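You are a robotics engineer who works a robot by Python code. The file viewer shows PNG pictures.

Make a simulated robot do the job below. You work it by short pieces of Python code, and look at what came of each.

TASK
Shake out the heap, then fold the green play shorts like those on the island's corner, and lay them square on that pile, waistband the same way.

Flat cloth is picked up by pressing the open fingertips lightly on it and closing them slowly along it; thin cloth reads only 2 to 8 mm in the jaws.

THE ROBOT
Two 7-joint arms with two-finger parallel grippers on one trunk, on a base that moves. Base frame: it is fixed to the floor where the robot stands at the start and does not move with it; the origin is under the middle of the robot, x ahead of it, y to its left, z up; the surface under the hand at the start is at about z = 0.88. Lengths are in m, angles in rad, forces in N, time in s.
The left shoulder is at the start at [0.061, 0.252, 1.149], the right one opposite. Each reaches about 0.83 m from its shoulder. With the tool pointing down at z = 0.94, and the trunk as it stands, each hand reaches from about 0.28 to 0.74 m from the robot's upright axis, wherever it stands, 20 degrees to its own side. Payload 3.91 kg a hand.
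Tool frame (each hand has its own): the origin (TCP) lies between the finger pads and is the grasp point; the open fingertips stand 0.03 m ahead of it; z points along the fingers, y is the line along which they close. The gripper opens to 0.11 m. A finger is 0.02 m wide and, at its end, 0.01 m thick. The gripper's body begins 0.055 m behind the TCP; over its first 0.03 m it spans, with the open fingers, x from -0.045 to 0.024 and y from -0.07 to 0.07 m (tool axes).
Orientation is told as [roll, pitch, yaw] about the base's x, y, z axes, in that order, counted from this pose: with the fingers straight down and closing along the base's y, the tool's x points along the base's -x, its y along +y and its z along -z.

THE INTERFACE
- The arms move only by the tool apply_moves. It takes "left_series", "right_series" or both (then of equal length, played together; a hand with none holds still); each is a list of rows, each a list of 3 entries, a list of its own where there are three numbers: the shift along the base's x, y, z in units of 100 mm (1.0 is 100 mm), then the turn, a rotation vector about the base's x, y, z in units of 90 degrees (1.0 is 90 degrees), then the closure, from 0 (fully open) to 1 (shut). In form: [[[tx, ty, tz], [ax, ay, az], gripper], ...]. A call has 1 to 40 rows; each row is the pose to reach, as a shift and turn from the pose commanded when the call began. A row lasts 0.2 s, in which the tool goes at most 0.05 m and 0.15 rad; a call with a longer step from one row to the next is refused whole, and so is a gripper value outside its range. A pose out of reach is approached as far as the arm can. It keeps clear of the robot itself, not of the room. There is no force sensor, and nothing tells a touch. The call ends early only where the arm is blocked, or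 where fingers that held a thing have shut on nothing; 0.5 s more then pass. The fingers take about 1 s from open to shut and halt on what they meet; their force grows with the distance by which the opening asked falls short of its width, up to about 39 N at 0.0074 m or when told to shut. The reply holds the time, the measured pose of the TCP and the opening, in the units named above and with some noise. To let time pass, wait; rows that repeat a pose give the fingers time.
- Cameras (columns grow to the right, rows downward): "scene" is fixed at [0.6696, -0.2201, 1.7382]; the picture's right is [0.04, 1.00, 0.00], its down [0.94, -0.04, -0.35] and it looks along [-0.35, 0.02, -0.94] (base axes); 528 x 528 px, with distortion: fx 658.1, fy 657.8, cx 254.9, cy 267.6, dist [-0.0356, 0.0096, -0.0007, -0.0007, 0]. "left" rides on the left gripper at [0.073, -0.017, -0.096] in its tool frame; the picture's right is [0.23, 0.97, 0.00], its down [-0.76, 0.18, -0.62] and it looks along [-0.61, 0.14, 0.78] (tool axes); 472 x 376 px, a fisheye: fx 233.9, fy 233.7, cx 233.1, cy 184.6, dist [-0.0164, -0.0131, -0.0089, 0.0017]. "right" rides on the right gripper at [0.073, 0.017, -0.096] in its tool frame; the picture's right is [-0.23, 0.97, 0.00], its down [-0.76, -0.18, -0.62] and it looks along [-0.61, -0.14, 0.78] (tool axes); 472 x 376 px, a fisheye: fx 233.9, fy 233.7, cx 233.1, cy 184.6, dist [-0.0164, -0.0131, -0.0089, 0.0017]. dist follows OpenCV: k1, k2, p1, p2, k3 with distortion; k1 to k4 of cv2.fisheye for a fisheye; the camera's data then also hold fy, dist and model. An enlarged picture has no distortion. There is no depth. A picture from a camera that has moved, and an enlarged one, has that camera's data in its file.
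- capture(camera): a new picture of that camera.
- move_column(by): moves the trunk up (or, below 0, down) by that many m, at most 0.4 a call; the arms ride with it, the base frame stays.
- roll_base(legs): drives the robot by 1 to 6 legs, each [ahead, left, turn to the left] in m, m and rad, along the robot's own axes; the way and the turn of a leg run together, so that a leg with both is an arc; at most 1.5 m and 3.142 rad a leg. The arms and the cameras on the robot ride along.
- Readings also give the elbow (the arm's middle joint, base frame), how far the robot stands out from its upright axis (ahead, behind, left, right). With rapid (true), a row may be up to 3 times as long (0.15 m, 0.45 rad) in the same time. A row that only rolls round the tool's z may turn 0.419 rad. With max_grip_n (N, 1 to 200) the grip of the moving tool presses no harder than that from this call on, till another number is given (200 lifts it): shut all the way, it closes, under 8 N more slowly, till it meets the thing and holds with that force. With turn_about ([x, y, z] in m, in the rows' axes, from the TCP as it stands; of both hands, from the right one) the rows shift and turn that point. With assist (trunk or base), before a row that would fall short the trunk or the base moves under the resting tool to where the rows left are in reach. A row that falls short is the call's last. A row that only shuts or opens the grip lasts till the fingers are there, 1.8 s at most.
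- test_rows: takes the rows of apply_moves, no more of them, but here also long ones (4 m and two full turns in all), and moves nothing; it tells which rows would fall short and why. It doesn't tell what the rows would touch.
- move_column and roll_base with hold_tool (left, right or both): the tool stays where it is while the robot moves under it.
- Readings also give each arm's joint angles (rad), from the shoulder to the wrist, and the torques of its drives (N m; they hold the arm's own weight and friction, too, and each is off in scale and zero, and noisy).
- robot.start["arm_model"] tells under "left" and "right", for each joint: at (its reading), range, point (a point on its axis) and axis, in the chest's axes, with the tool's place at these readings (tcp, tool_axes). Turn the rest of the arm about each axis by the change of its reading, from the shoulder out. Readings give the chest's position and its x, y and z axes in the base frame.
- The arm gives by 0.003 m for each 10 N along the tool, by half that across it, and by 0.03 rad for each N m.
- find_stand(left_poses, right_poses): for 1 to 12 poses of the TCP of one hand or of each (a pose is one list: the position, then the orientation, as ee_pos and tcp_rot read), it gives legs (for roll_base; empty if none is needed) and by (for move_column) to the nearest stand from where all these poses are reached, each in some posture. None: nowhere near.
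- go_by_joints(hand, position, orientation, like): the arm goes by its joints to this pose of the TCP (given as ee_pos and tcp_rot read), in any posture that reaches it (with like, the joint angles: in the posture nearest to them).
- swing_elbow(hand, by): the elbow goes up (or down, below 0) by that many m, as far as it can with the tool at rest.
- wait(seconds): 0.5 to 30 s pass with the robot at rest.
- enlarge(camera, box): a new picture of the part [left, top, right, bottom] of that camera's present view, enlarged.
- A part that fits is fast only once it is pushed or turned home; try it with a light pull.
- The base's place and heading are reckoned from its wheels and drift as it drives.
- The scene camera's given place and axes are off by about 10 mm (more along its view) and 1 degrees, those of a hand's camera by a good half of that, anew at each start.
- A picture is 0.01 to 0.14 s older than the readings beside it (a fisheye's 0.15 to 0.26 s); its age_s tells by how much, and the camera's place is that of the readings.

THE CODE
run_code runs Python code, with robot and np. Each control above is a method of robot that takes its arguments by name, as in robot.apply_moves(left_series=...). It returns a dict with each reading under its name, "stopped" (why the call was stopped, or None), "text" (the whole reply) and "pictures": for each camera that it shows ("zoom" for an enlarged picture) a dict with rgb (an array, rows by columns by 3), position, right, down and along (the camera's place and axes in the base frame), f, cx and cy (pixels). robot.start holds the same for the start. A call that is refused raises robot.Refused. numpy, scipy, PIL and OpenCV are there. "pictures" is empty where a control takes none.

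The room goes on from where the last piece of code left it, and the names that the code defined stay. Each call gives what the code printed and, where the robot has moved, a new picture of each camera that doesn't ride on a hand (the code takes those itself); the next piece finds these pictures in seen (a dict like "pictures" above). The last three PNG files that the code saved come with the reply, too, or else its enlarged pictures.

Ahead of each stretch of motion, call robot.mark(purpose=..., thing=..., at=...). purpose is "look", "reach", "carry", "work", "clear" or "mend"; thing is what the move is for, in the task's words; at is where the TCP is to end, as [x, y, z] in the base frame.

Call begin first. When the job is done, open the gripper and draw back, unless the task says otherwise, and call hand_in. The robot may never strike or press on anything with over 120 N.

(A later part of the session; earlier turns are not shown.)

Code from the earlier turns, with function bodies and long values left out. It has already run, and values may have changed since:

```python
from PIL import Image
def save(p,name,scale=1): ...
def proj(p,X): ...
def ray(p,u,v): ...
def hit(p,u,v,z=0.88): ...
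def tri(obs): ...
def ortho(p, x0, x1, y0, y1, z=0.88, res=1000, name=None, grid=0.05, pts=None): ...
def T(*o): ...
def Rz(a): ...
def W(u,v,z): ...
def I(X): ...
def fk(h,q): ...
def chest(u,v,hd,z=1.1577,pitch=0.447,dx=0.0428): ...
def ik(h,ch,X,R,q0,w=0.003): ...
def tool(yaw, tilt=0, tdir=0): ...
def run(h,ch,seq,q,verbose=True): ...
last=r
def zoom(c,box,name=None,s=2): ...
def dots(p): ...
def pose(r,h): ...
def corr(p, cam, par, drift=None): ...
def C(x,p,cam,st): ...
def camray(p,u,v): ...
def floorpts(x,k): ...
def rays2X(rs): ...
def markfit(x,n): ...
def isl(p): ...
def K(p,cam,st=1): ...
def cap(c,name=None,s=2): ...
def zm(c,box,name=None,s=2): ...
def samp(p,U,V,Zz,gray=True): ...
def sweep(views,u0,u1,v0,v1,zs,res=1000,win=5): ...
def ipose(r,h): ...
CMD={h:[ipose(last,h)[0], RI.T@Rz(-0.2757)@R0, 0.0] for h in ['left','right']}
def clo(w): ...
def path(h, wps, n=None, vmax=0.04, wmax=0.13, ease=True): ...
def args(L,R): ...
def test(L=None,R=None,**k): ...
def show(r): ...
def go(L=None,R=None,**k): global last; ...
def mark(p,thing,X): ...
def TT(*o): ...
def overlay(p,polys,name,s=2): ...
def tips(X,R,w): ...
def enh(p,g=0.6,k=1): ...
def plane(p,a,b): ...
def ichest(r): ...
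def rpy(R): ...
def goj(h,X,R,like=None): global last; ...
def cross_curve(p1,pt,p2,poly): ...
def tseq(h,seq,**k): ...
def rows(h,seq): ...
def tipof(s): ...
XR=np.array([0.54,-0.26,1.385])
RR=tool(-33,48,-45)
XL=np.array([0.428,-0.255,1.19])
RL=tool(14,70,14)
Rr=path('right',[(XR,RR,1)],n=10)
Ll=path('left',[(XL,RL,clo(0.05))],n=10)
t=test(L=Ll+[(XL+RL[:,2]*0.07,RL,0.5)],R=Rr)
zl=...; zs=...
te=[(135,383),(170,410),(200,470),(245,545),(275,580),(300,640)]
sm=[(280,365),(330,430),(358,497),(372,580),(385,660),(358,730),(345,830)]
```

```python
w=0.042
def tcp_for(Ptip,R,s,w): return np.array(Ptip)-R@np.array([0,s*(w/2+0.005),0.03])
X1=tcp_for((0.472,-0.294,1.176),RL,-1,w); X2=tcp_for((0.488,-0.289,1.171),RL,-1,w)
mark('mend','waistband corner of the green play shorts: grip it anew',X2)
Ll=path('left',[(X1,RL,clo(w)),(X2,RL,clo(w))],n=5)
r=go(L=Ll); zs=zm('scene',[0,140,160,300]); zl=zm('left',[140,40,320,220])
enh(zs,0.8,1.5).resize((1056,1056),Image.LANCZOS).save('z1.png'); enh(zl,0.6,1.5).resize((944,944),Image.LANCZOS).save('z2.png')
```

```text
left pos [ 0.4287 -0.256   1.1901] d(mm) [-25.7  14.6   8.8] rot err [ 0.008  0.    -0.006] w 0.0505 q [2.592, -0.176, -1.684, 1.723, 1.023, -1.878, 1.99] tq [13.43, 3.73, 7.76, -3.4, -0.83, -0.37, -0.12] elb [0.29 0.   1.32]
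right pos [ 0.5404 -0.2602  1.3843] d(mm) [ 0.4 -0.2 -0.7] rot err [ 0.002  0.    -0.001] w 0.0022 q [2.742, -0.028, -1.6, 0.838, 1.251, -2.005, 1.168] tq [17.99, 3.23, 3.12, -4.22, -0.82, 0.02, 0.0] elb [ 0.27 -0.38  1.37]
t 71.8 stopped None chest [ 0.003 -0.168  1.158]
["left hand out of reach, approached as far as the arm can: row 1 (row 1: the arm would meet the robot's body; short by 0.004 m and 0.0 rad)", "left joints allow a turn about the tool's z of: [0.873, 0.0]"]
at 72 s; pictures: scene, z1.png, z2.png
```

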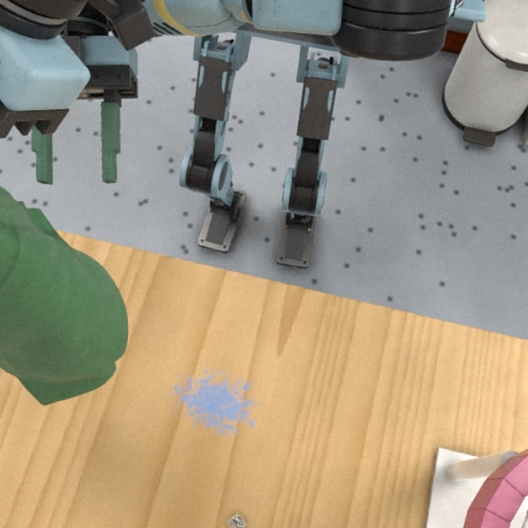

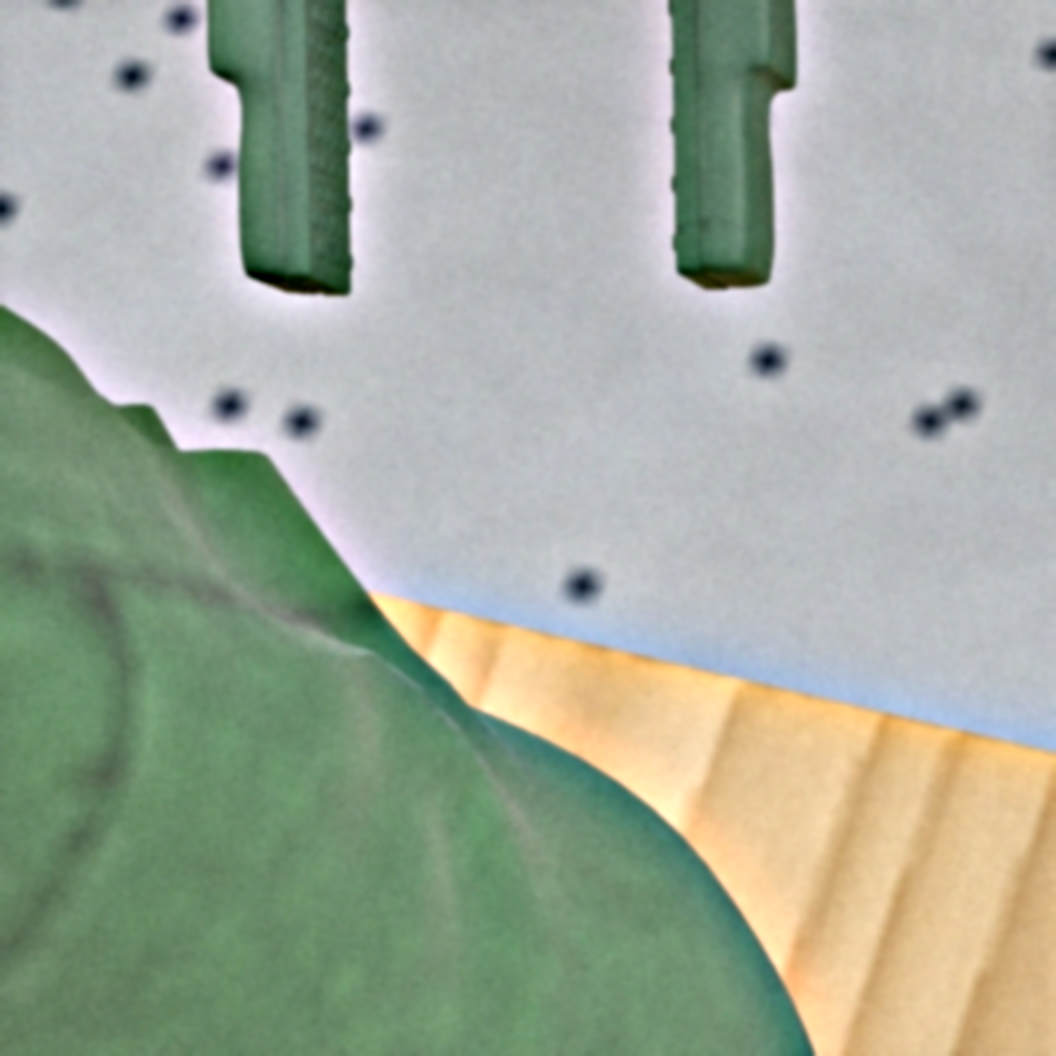

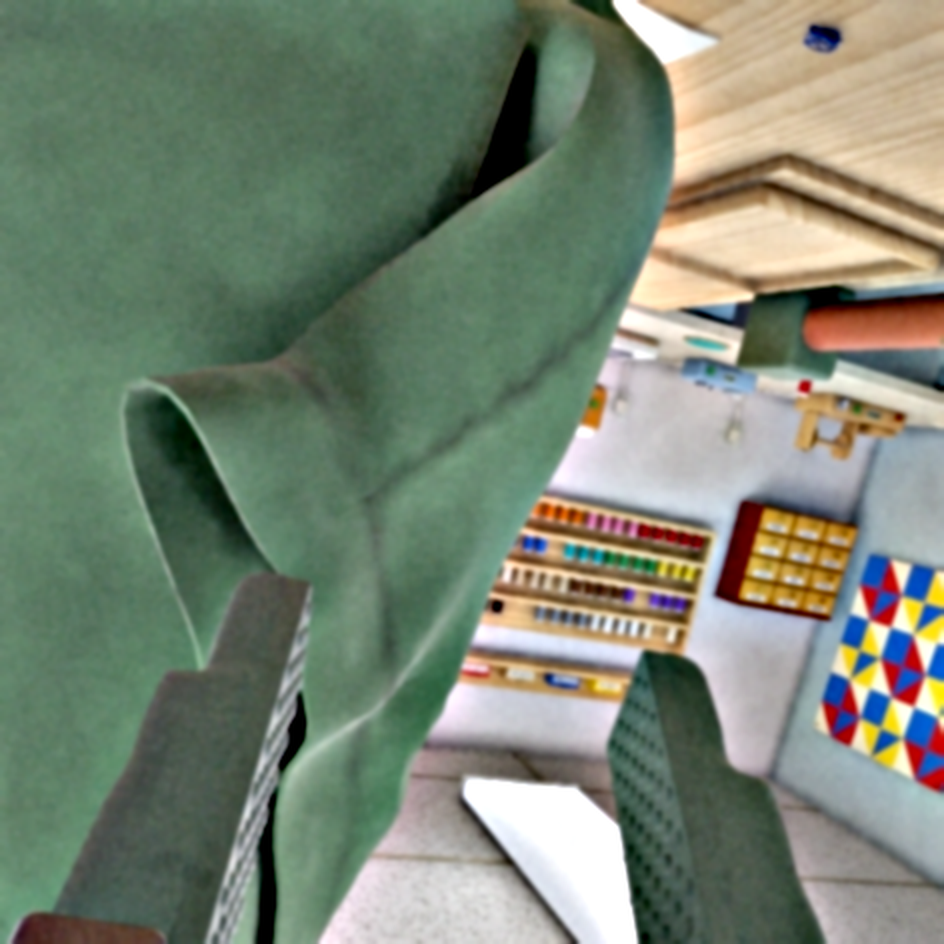

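```python
def sync(h,r=None,g=None):
    X,R=ipose(r or last,h); CMD[h]=[X,R,CMD[h][2] if g is None else g]
CMD['left']=[np.array([0.4284,-0.2562,1.1899]),RL,clo(0.05)]
for hd_,tl in [(14,70),(8,70),(8,62),(2,66)]:
    RLx=tool(hd_,tl,hd_)
    wp=[(tcp_for(p_,RLx,-1,w),RLx,clo(w)) for p_ in [(0.472,-0.293,1.176),(0.488,-0.288,1.171),(0.510,-0.272,1.162)]]
    print(hd_,tl); test(L=path('left',wp,n=8))
    wp=[(tcp_for(np.array(p_)+[0,0.022,0],RLx,-1,w),RLx,clo(w)) for p_ in [(0.472,-0.293,1.176),(0.488,-0.288,1.171),(0.510,-0.272,1.162)]]
    test(L=path('left',wp,n=8),R=path('right',[(XR+[0,0.022,0],tool(-30,50,-42),1)],n=8))
```

```text
14 70
left hand would fall short: row 1, 2, 3, 4, 5, 6 (row 1: the arm would meet the robot's body; short by 0.004 m and 0.0 rad; another posture of the arm reaches the last pose; with assist the robot looks for a place from which the rows are in reach)
every row is in reach
8 70
left hand would fall short: row 2 (row 2: the arm would meet the robot's body; short by 0.01 m and 0.035 rad; another posture of the arm reaches the last pose; with assist the robot looks for a place from which the rows are in reach)
every row is in reach
8 62
every row is in reach
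every row is in reach
2 66
every row is in reach
every row is in reach
at 72 s; pictures: scene
```

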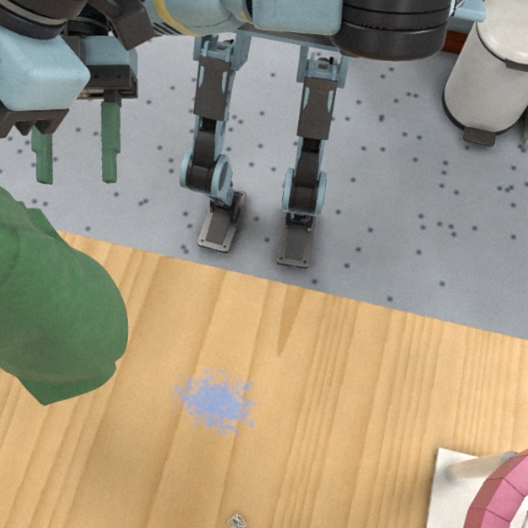

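```python
XR=XR+np.array([0,0.022,0]); RR=tool(-31,49,-44)
X1=tcp_for((0.474,-0.269,1.175),RL,-1,w)
Ll=path('left',[(X1,RL,clo(w))],n=8); Rr=path('right',[(XR,RR,1)],n=8)
t=test(L=Ll,R=Rr)
if 'every row' in t['text']:
    mark('mend','waistband corner of the green play shorts: grip it anew',X1)
    r=go(L=Ll,R=Rr); zs=zm('scene',[0,140,160,300]); zl=zm('left',[140,40,320,220])
    enh(zs,0.8,1.5).resize((1056,1056),Image.LANCZOS).save('z1.png'); enh(zl,0.6,1.5).resize((944,944),Image.LANCZOS).save('z2.png')
```

```text
every row is in reach
left pos [ 0.4404 -0.2507  1.1856] d(mm) [ 0.1 -0.1  0.3] rot err [ 0.008  0.    -0.006] w 0.0425 q [2.576, -0.159, -1.702, 1.719, 1.002, -1.857, 1.979] tq [14.0, 4.23, 7.13, -2.9, -0.86, -0.38, -0.11] elb [0.3  0.01 1.32]
right pos [ 0.5399 -0.2381  1.3849] d(mm) [-0.1 -0.1 -0.1] rot err [-0.003  0.    -0.002] w 0.0022 q [2.742, -0.096, -1.6, 0.773, 1.234, -1.995, 1.131] tq [17.35, 4.24, 2.98, -3.91, -0.86, 0.06, 0.04] elb [ 0.27 -0.35  1.37]
t 73.9 stopped None chest [ 0.003 -0.168  1.158]
["left joints allow a turn about the tool's z of: [1.745, -1.047]", "right joints allow a turn about the tool's z of: [1.745, -4.014]"]
at 75 s; pictures: scene, z1.png, z2.png
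```

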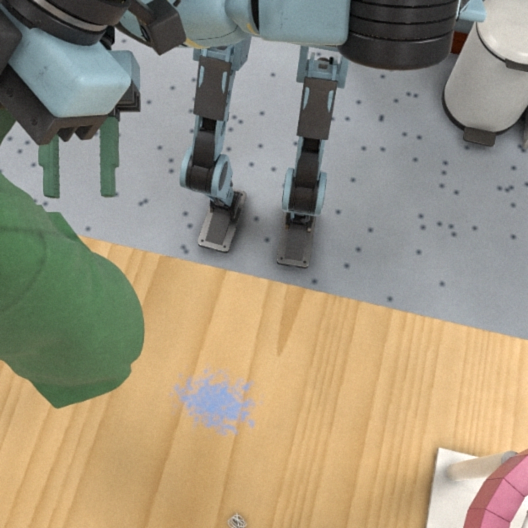

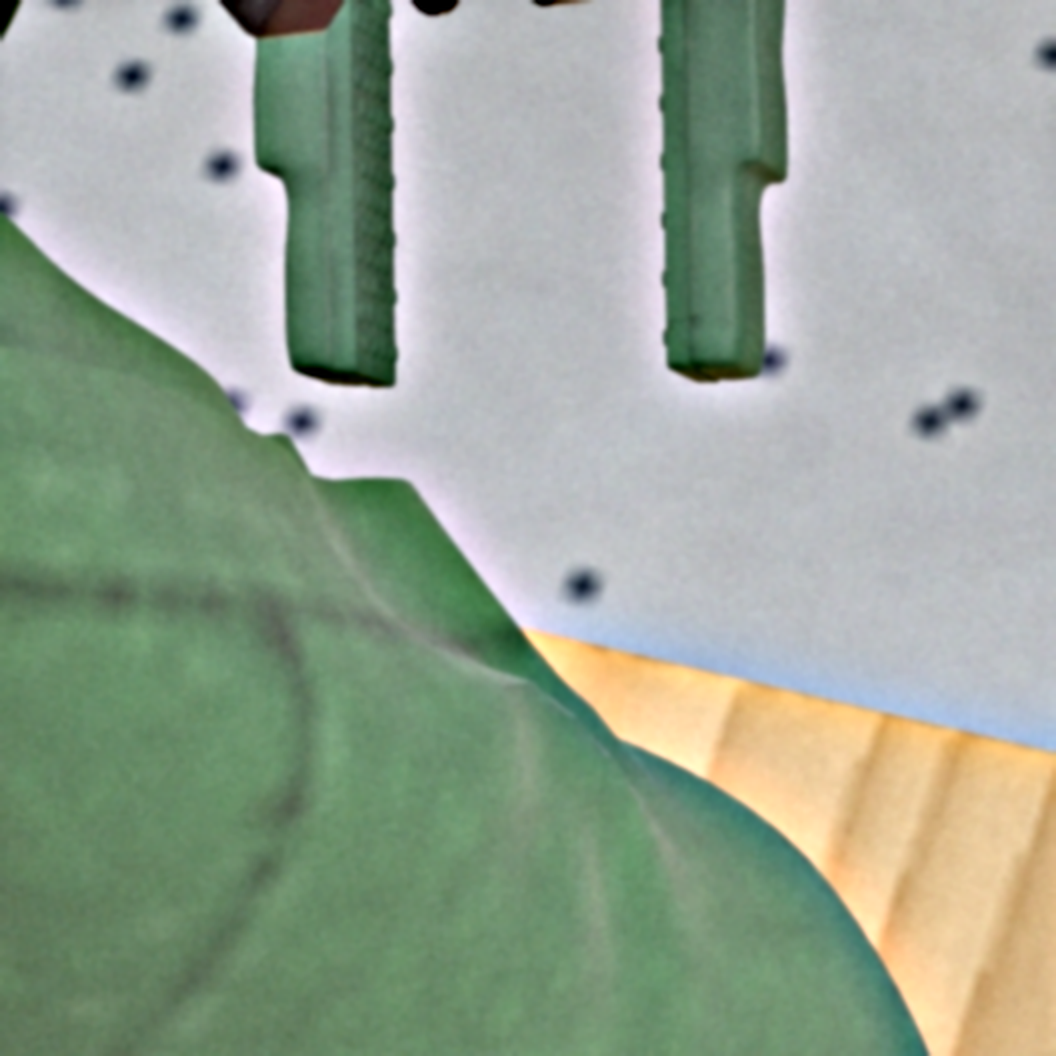

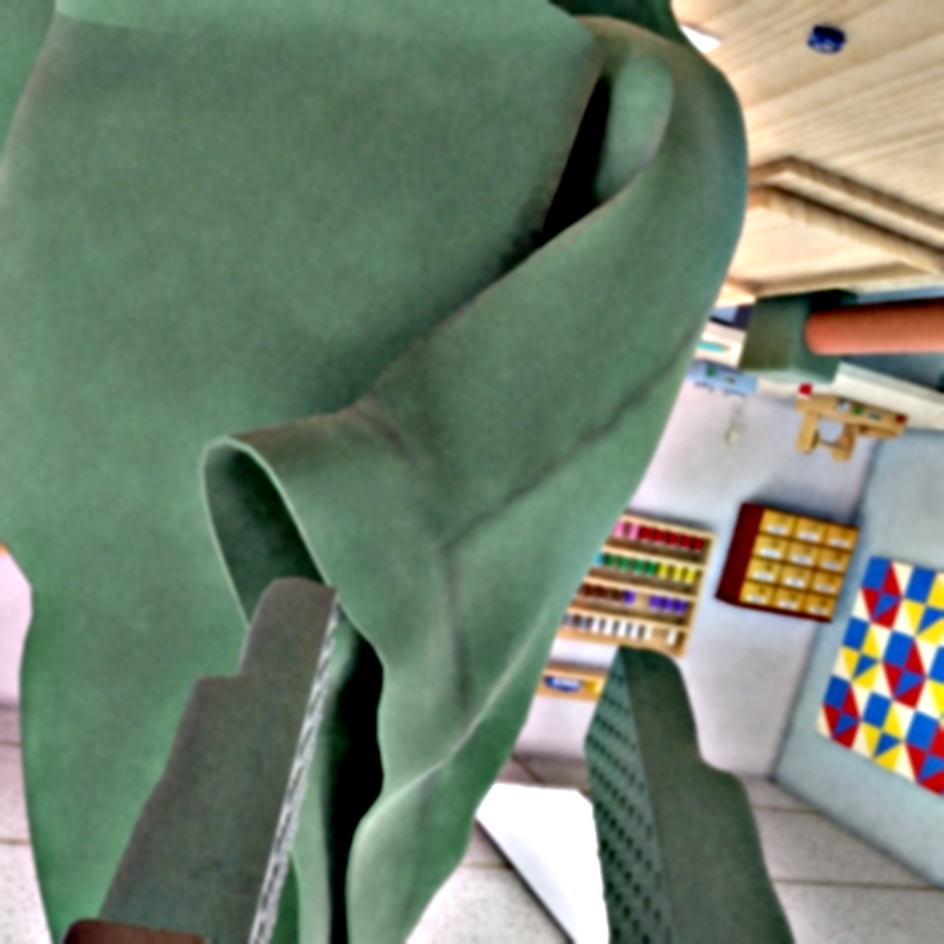

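```python
X2=tcp_for((0.488,-0.265,1.170),RL,-1,w); X3=tcp_for((0.512,-0.248,1.161),RL,-1,w)
Ll=path('left',[(X2,RL,clo(w)),(X3,RL,clo(w))],n=6)
t=test(L=Ll)
if 'every row' in t['text']:
    mark('mend','waistband corner of the green play shorts: grip it anew',X3)
    r=go(L=Ll); zs=zm('scene',[0,140,160,300]); zl=zm('left',[140,70,320,250])
    enh(zs,0.8,1).resize((1056,1056),Image.LANCZOS).save('z1.png'); enh(zl,0.6,1).resize((944,944),Image.LANCZOS).save('z2.png')
```

```text
every row is in reach
left pos [ 0.4785 -0.2295  1.1711] d(mm) [ 0.1  0.1 -0.2] rot err [ 0.007 -0.001 -0.005] w 0.0425 q [2.546, -0.094, -1.77, 1.709, 0.944, -1.77, 1.955] tq [15.64, 3.58, 7.5, -2.92, -0.75, -0.41, -0.11] elb [0.31 0.03 1.31]
right pos [ 0.5399 -0.2382  1.385 ] d(mm) [-0.1 -0.2  0. ] rot err [-0.003  0.    -0.002] w 0.0022 q [2.745, -0.098, -1.6, 0.768, 1.234, -1.995, 1.127] tq [17.43, 3.9, 2.93, -4.32, -0.87, 0.06, 0.07] elb [ 0.27 -0.35  1.37]
t 76.1 stopped None chest [ 0.004 -0.168  1.158]
["left joints allow a turn about the tool's z of: [2.443, -1.222]"]
at 78 s; pictures: scene, z1.png, z2.png
```

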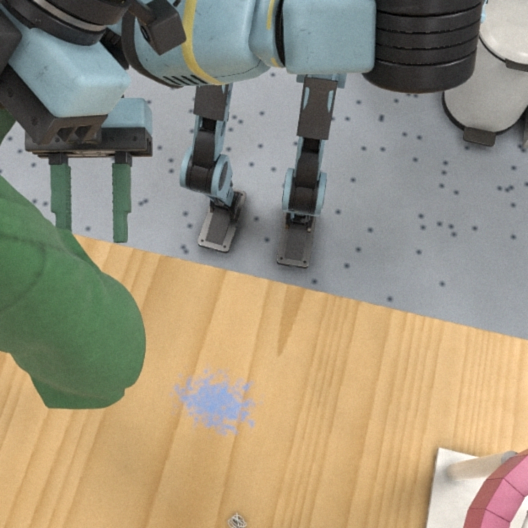

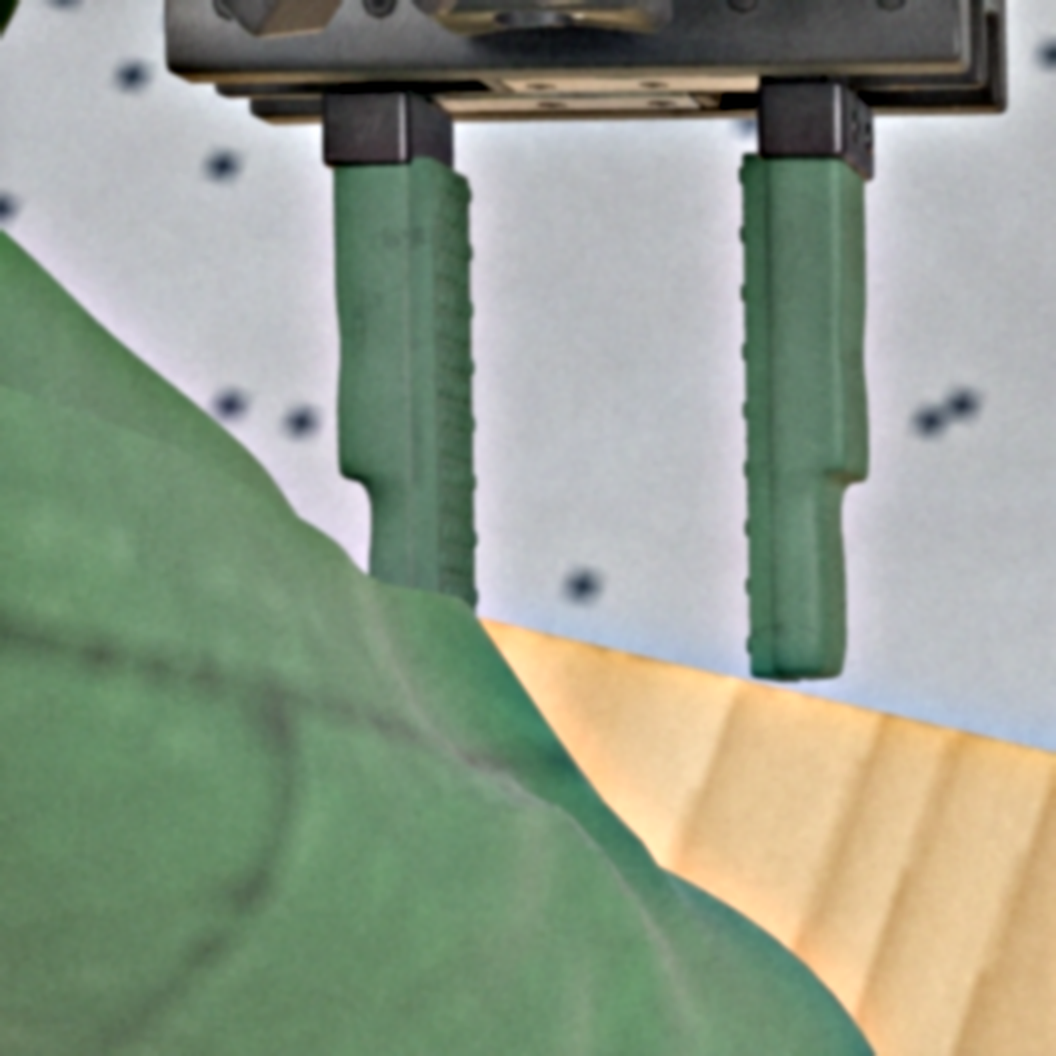

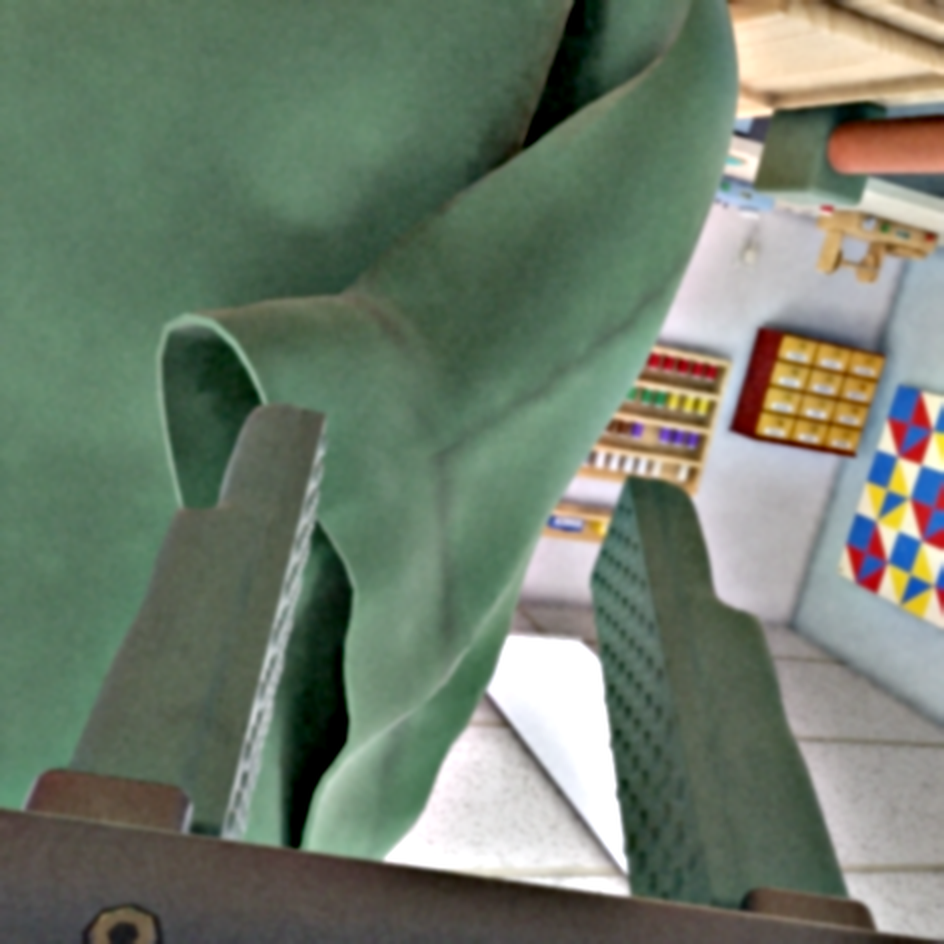

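```python
X1=tcp_for((0.486,-0.266,1.176),RL,-1,w); X2=tcp_for((0.486,-0.267,1.182),RL,-1,w); X3=tcp_for((0.501,-0.262,1.179),RL,-1,w)
Ll=path('left',[(X1,RL,clo(w)),(X2,RL,clo(w)),(X3,RL,clo(w))],n=9)
t=test(L=Ll)
if 'every row' in t['text']:
    r=go(L=Ll); zs=zm('scene',[0,140,160,300]); zl=zm('left',[140,70,320,250])
    enh(zs,0.8,1).resize((1056,1056),Image.LANCZOS).save('z1.png'); enh(zl,0.6,1).resize((944,944),Image.LANCZOS).save('z2.png')
```

```text
every row is in reach
left pos [ 0.4677 -0.2439  1.1898] d(mm) [ 0.4 -0.3  0.5] rot err [ 0.007 -0.001 -0.004] w 0.0425 q [2.576, -0.131, -1.73, 1.67, 0.979, -1.792, 1.929] tq [14.53, 3.99, 7.89, -2.46, -0.83, -0.27, -0.16] elb [0.3  0.02 1.32]
right pos [ 0.5399 -0.2381  1.3848] d(mm) [-0.1 -0.1 -0.2] rot err [-0.003  0.    -0.002] w 0.0022 q [2.745, -0.098, -1.6, 0.768, 1.234, -1.995, 1.129] tq [18.11, 4.21, 2.95, -4.38, -0.88, 0.08, 0.03] elb [ 0.27 -0.35  1.37]
t 80.2 stopped None chest [ 0.004 -0.168  1.158]
["left joints allow a turn about the tool's z of: [2.094, -1.222]"]
at 82 s; pictures: scene, z1.png, z2.png
```

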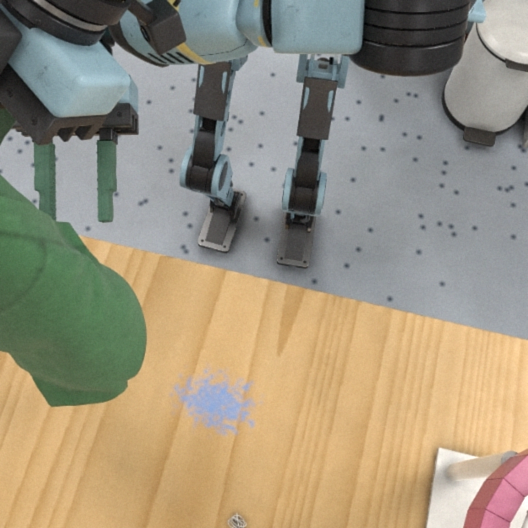

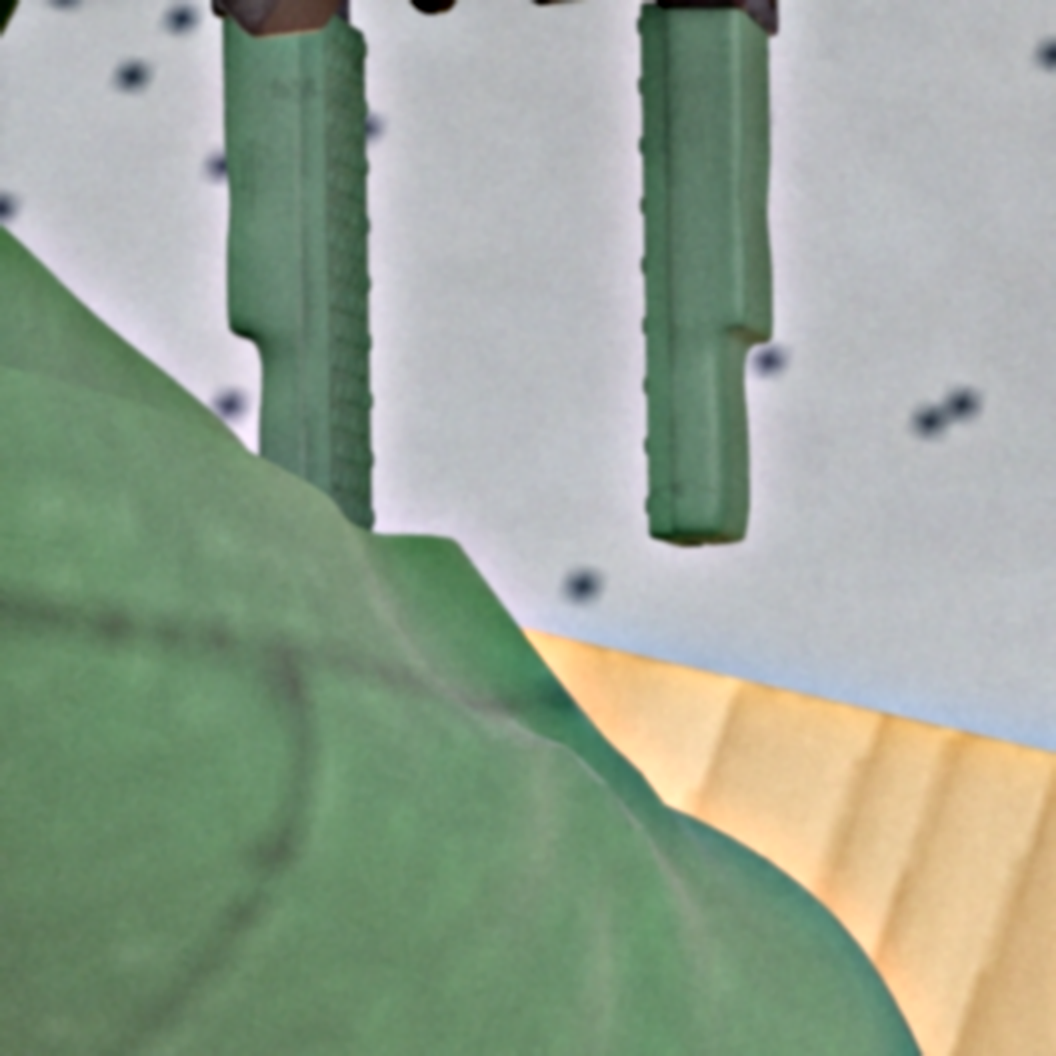

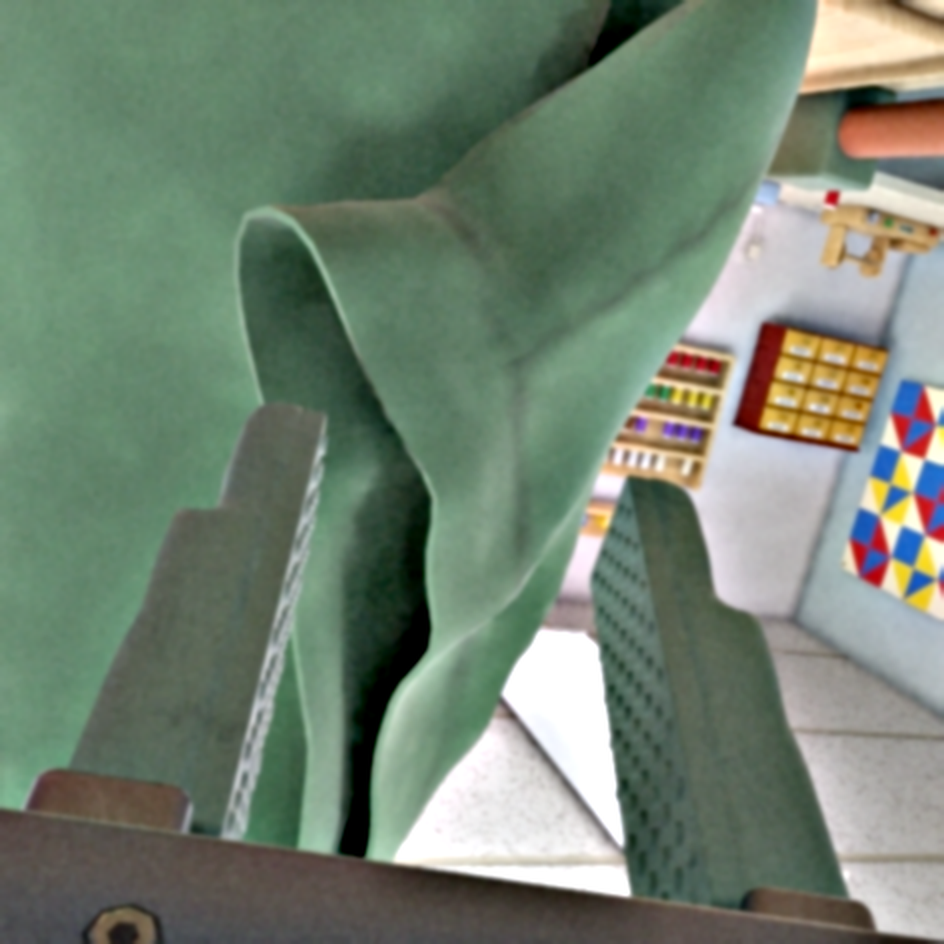

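```python
X1=tcp_for((0.494,-0.2585,1.181),RL,-1,w); X2=tcp_for((0.503,-0.253,1.178),RL,-1,w); X3=tcp_for((0.520,-0.238,1.169),RL,-1,w)
Ll=path('left',[(X1,RL,clo(w)),(X2,RL,clo(w)),(X3,RL,clo(w))],n=9)
t=test(L=Ll)
if 'every row' in t['text']:
    r=go(L=Ll); zs=zm('scene',[0,140,160,300]); zl=zm('left',[140,70,320,250])
    enh(zs,0.8,1).resize((1056,1056),Image.LANCZOS).save('z1.png'); enh(zl,0.6,1).resize((944,944),Image.LANCZOS).save('z2.png')
```

```text
every row is in reach
left pos [ 0.4869 -0.2196  1.1794] d(mm) [ 0.6 -0.1  0.1] rot err [ 0.007 -0.001 -0.005] w 0.0425 q [2.545, -0.059, -1.761, 1.712, 0.932, -1.759, 1.923] tq [15.08, 2.1, 7.28, -3.53, -0.79, -0.29, -0.1] elb [0.31 0.04 1.31]
right pos [ 0.54   -0.238   1.3848] d(mm) [ 0.  -0.  -0.2] rot err [-0.003  0.    -0.002] w 0.0022 q [2.745, -0.098, -1.6, 0.768, 1.234, -1.995, 1.129] tq [17.73, 3.79, 2.64, -4.4, -0.88, 0.06, -0.01] elb [ 0.27 -0.35  1.37]
t 83.9 stopped None chest [ 0.004 -0.168  1.158]
["left joints allow a turn about the tool's z of: [2.618, -1.222]"]
at 85 s; pictures: scene, z1.png, z2.png
```

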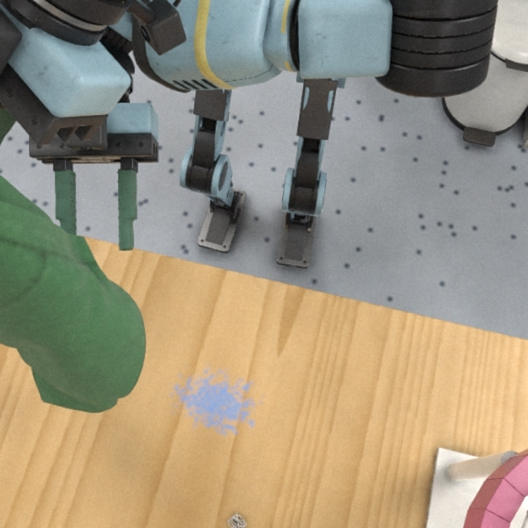

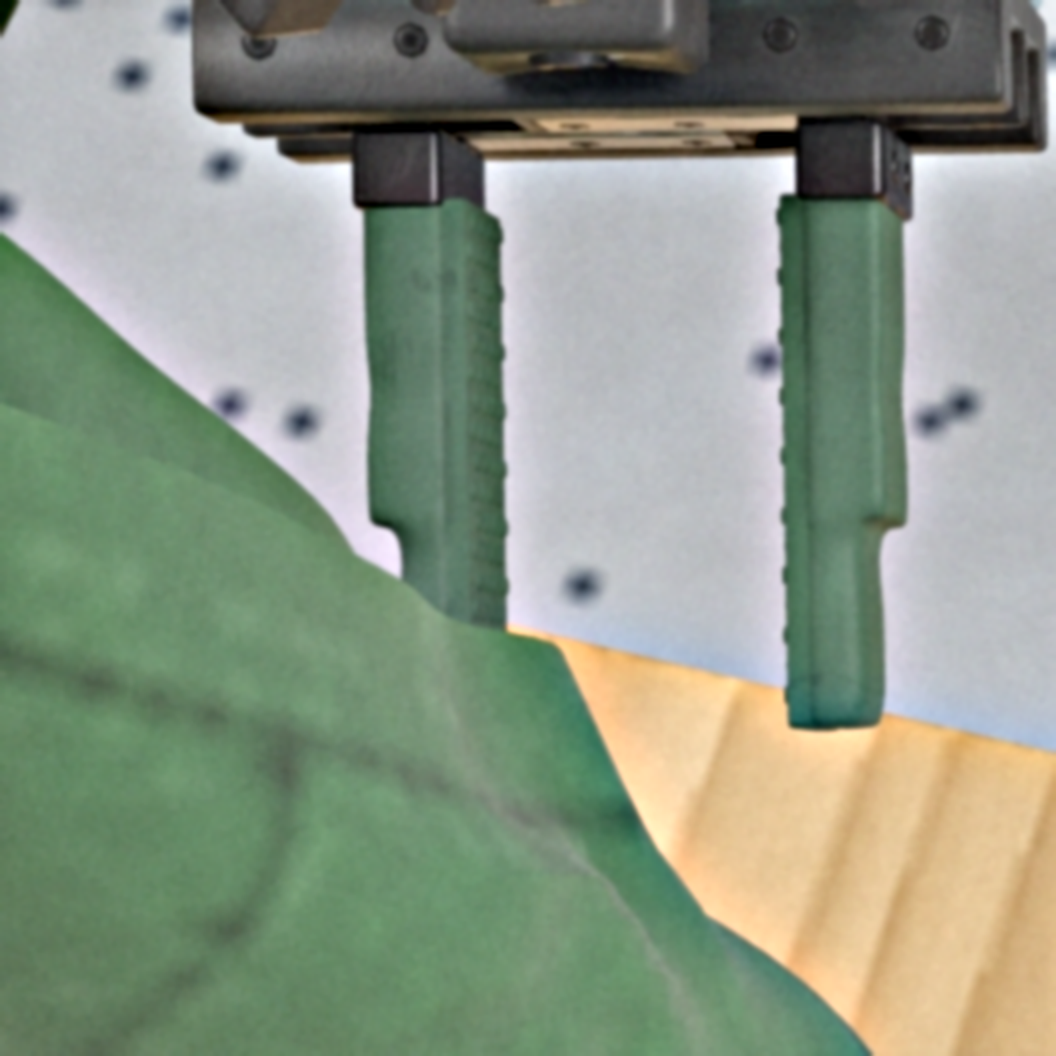

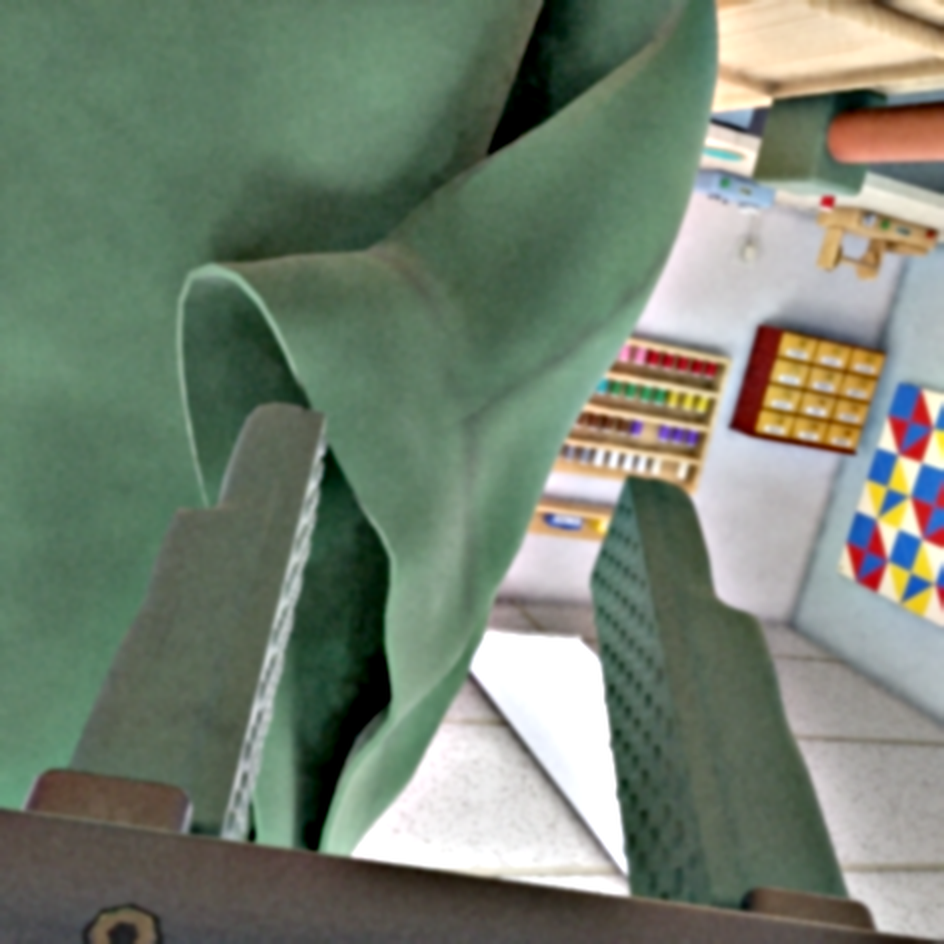

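```python
RL3=tool(42,70,14)
X1=tcp_for((0.512,-0.243,1.171),tool(30,70,14),-1,w); X2=tcp_for((0.511,-0.244,1.171),RL3,-1,w)
Ll=path('left',[(X1,tool(30,70,14),clo(w)),(X2,RL3,clo(w))],n=6)
t=test(L=Ll)
if 'every row' in t['text']:
    r=go(L=Ll); zs=zm('scene',[0,140,160,300]); zl=zm('left',[140,70,320,250])
    enh(zs,0.8,1).resize((1056,1056),Image.LANCZOS).save('z1.png'); enh(zl,0.6,1).resize((944,944),Image.LANCZOS).save('z2.png')
```

```text
every row is in reach
left pos [ 0.4738 -0.2295  1.1701] d(mm) [-0.3  0.1  0.3] rot err [0.005 0.    0.   ] w 0.0425 q [2.503, -0.089, -1.731, 1.721, 0.908, -1.819, 2.429] tq [15.08, 2.7, 7.55, -2.65, -0.86, -0.25, -0.17] elb [0.31 0.03 1.3 ]
right pos [ 0.5399 -0.2382  1.3849] d(mm) [-0.1 -0.2 -0.1] rot err [-0.003  0.    -0.002] w 0.0022 q [2.742, -0.096, -1.6, 0.771, 1.234, -1.995, 1.131] tq [17.96, 3.48, 2.98, -4.2, -0.83, 0.08, 0.03] elb [ 0.27 -0.35  1.37]
t 86.7 stopped None chest [ 0.003 -0.168  1.158]
["left joints allow a turn about the tool's z of: [2.618, -0.698]"]
at 88 s; pictures: scene, z1.png, z2.png
```

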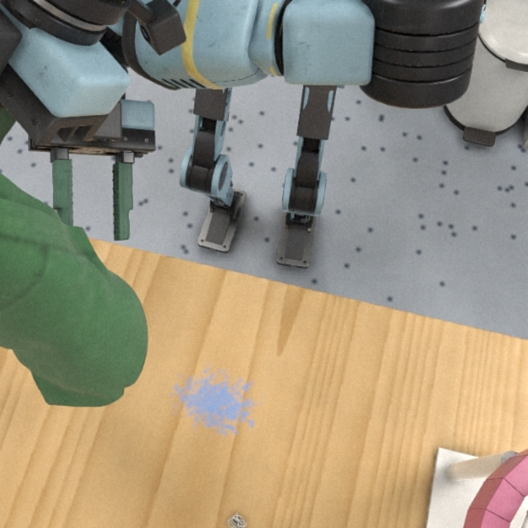

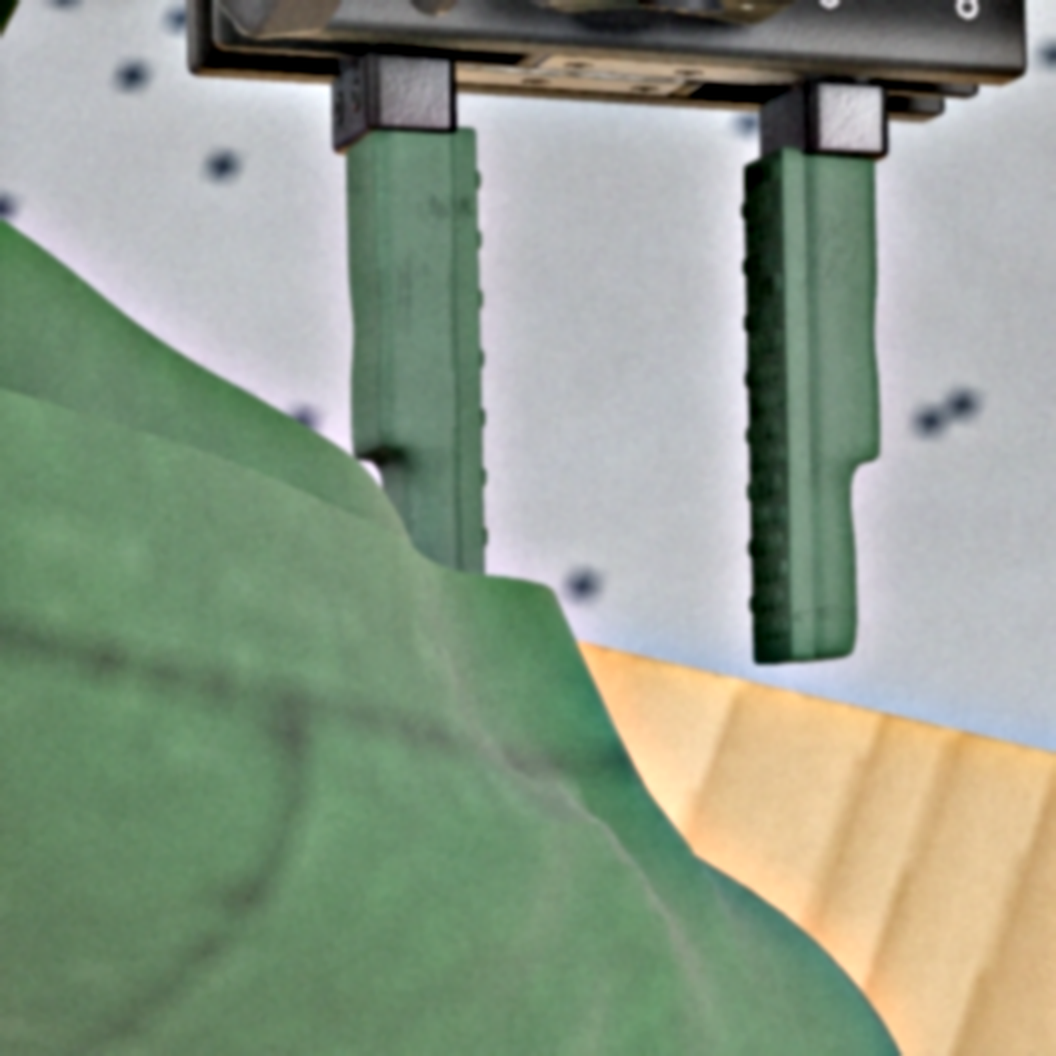

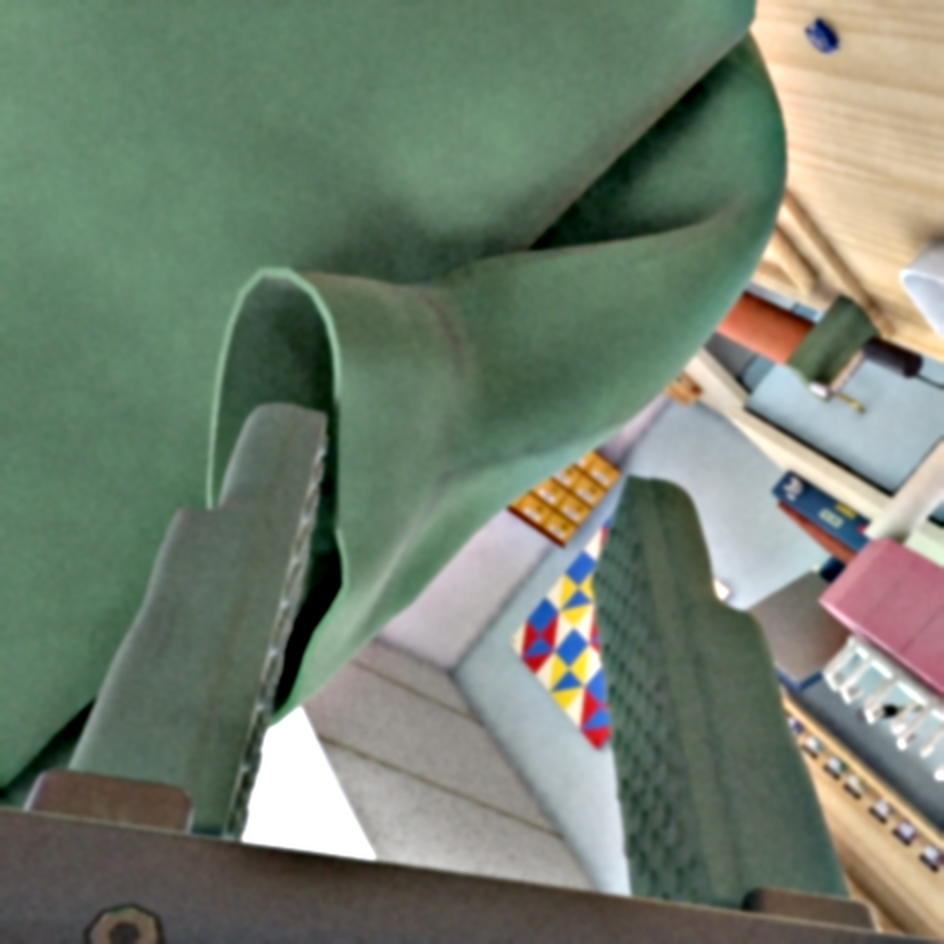

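```python
Ll=[]
for t_ in (0.3,0.65,0.9,1):
    ww=w+(0.028-w)*t_; Ll.append((tcp_for(np.array([0.511,-0.244,1.171])+t_*np.array([0.010,0.014,-0.006]),RL3,-1,ww),RL3,clo(ww)))
r=go(L=Ll); zs=zm('scene',[0,140,160,300]); zl=zm('left',[140,70,320,250])
enh(zs,0.8,1).resize((1056,1056),Image.LANCZOS).save('z1.png'); enh(zl,0.6,1).resize((944,944),Image.LANCZOS).save('z2.png')
```

```text
left pos [ 0.4868 -0.2214  1.167 ] d(mm) [ 0.2 -0.2  0.1] rot err [ 0.006  0.001 -0.002] w 0.0295 q [2.506, -0.066, -1.758, 1.714, 0.899, -1.782, 2.419] tq [15.37, 2.46, 7.55, -2.76, -0.75, -0.28, -0.2] elb [0.31 0.04 1.3 ]
right pos [ 0.5399 -0.2382  1.385 ] d(mm) [-0.1 -0.2  0. ] rot err [-0.003  0.    -0.002] w 0.0022 q [2.745, -0.098, -1.6, 0.768, 1.234, -1.995, 1.127] tq [17.43, 3.6, 2.99, -4.04, -0.85, 0.09, 0.03] elb [ 0.27 -0.35  1.37]
t 89.3 stopped None chest [ 0.004 -0.168  1.157]
["left joints allow a turn about the tool's z of: [2.793, -0.873]"]
at 90 s; pictures: scene, z1.png, z2.png
```

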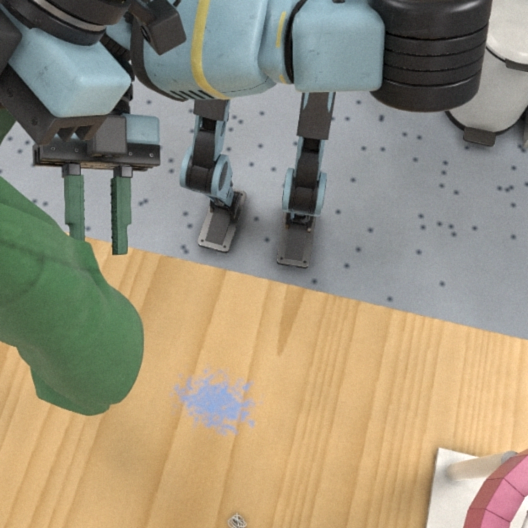

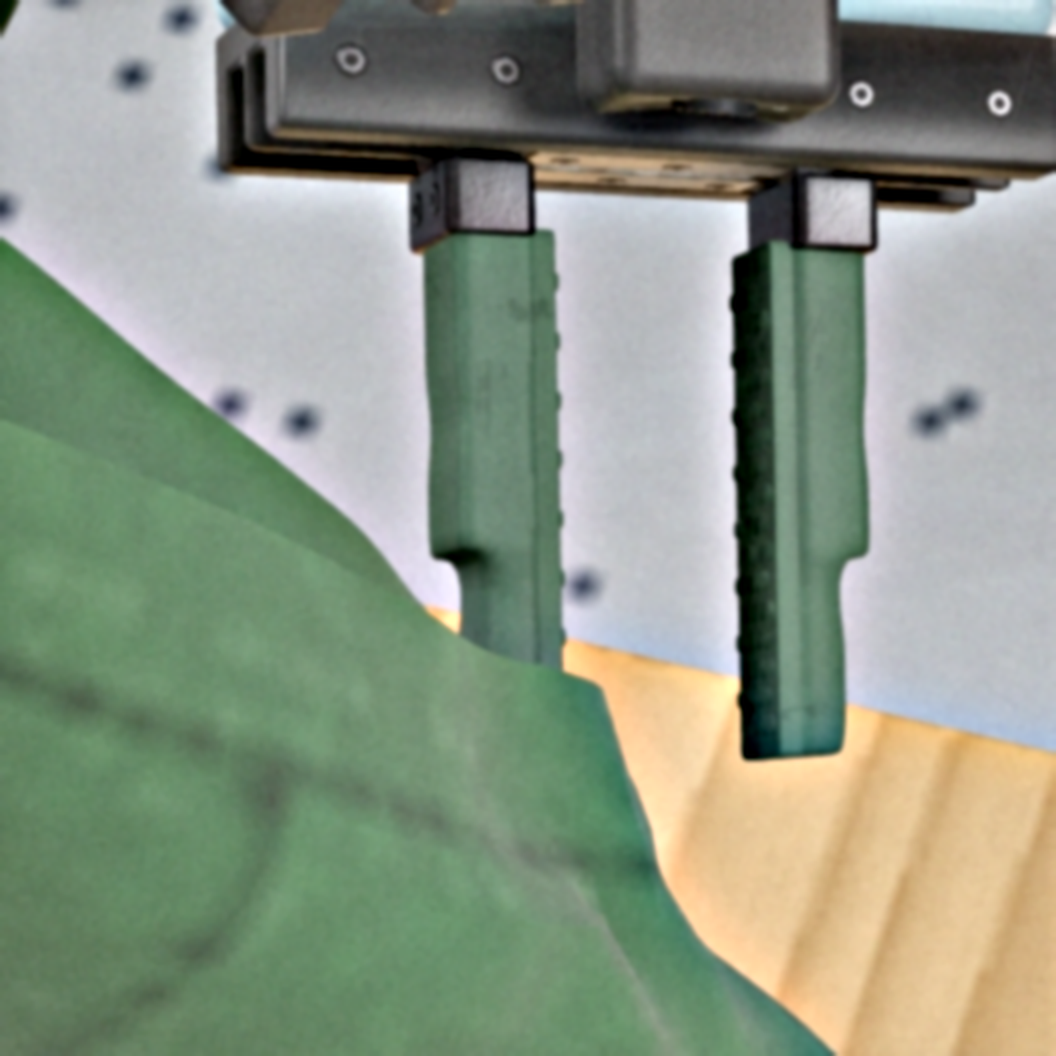

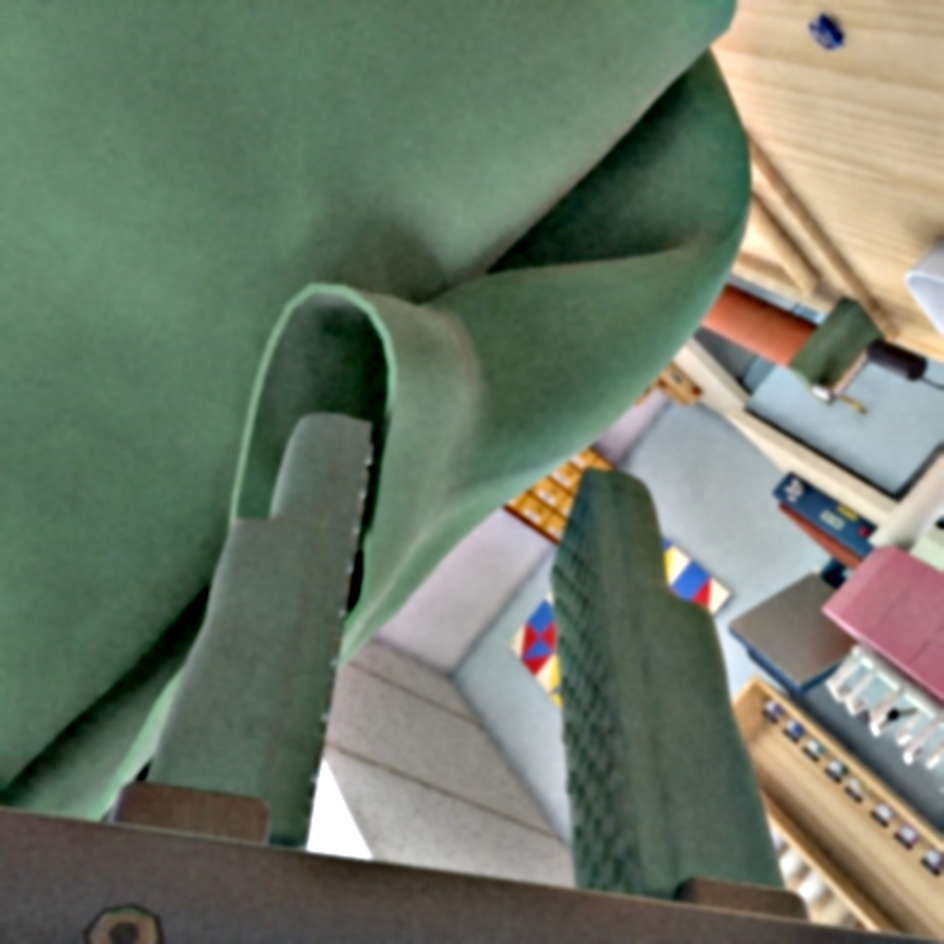

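```python
Xt,Rt=ipose(last,'left')
pred=[proj(zs,Xt+Rt@np.array([a,0.0147+b,0.03]))*2 for a in (-.01,.01) for b in (0,0.01)]; print(np.round(pred))
zl4=zm('left',[175,100,265,200]); enh(zl4,0.5,0.7).resize((944,944),Image.LANCZOS).save('z1.png')
for nm,a,b in [('kink',(363,590),(600,686)),('junction',(455,500),(655,865))]:
    X,e=TT((zl,)+a,(zs,b[0]-3,b[1]-30)); print(nm,X,e,np.round(Rt.T@(X-Xt),4))
```

```text
[[776. 728.]
 [844. 728.]
 [736. 732.]
 [803. 732.]]
kink [ 0.5121 -0.2198  1.1764] [array([1.4, 0.8]), array([-1.7,  0.4])] [-0.0133 -0.012   0.0202]
junction [ 0.53   -0.2075  1.1609] [array([-4.4, -2.7]), array([ 5.8, -1.6])] [-0.01   -0.0018  0.0446]
at 90 s; pictures: z1.png
```

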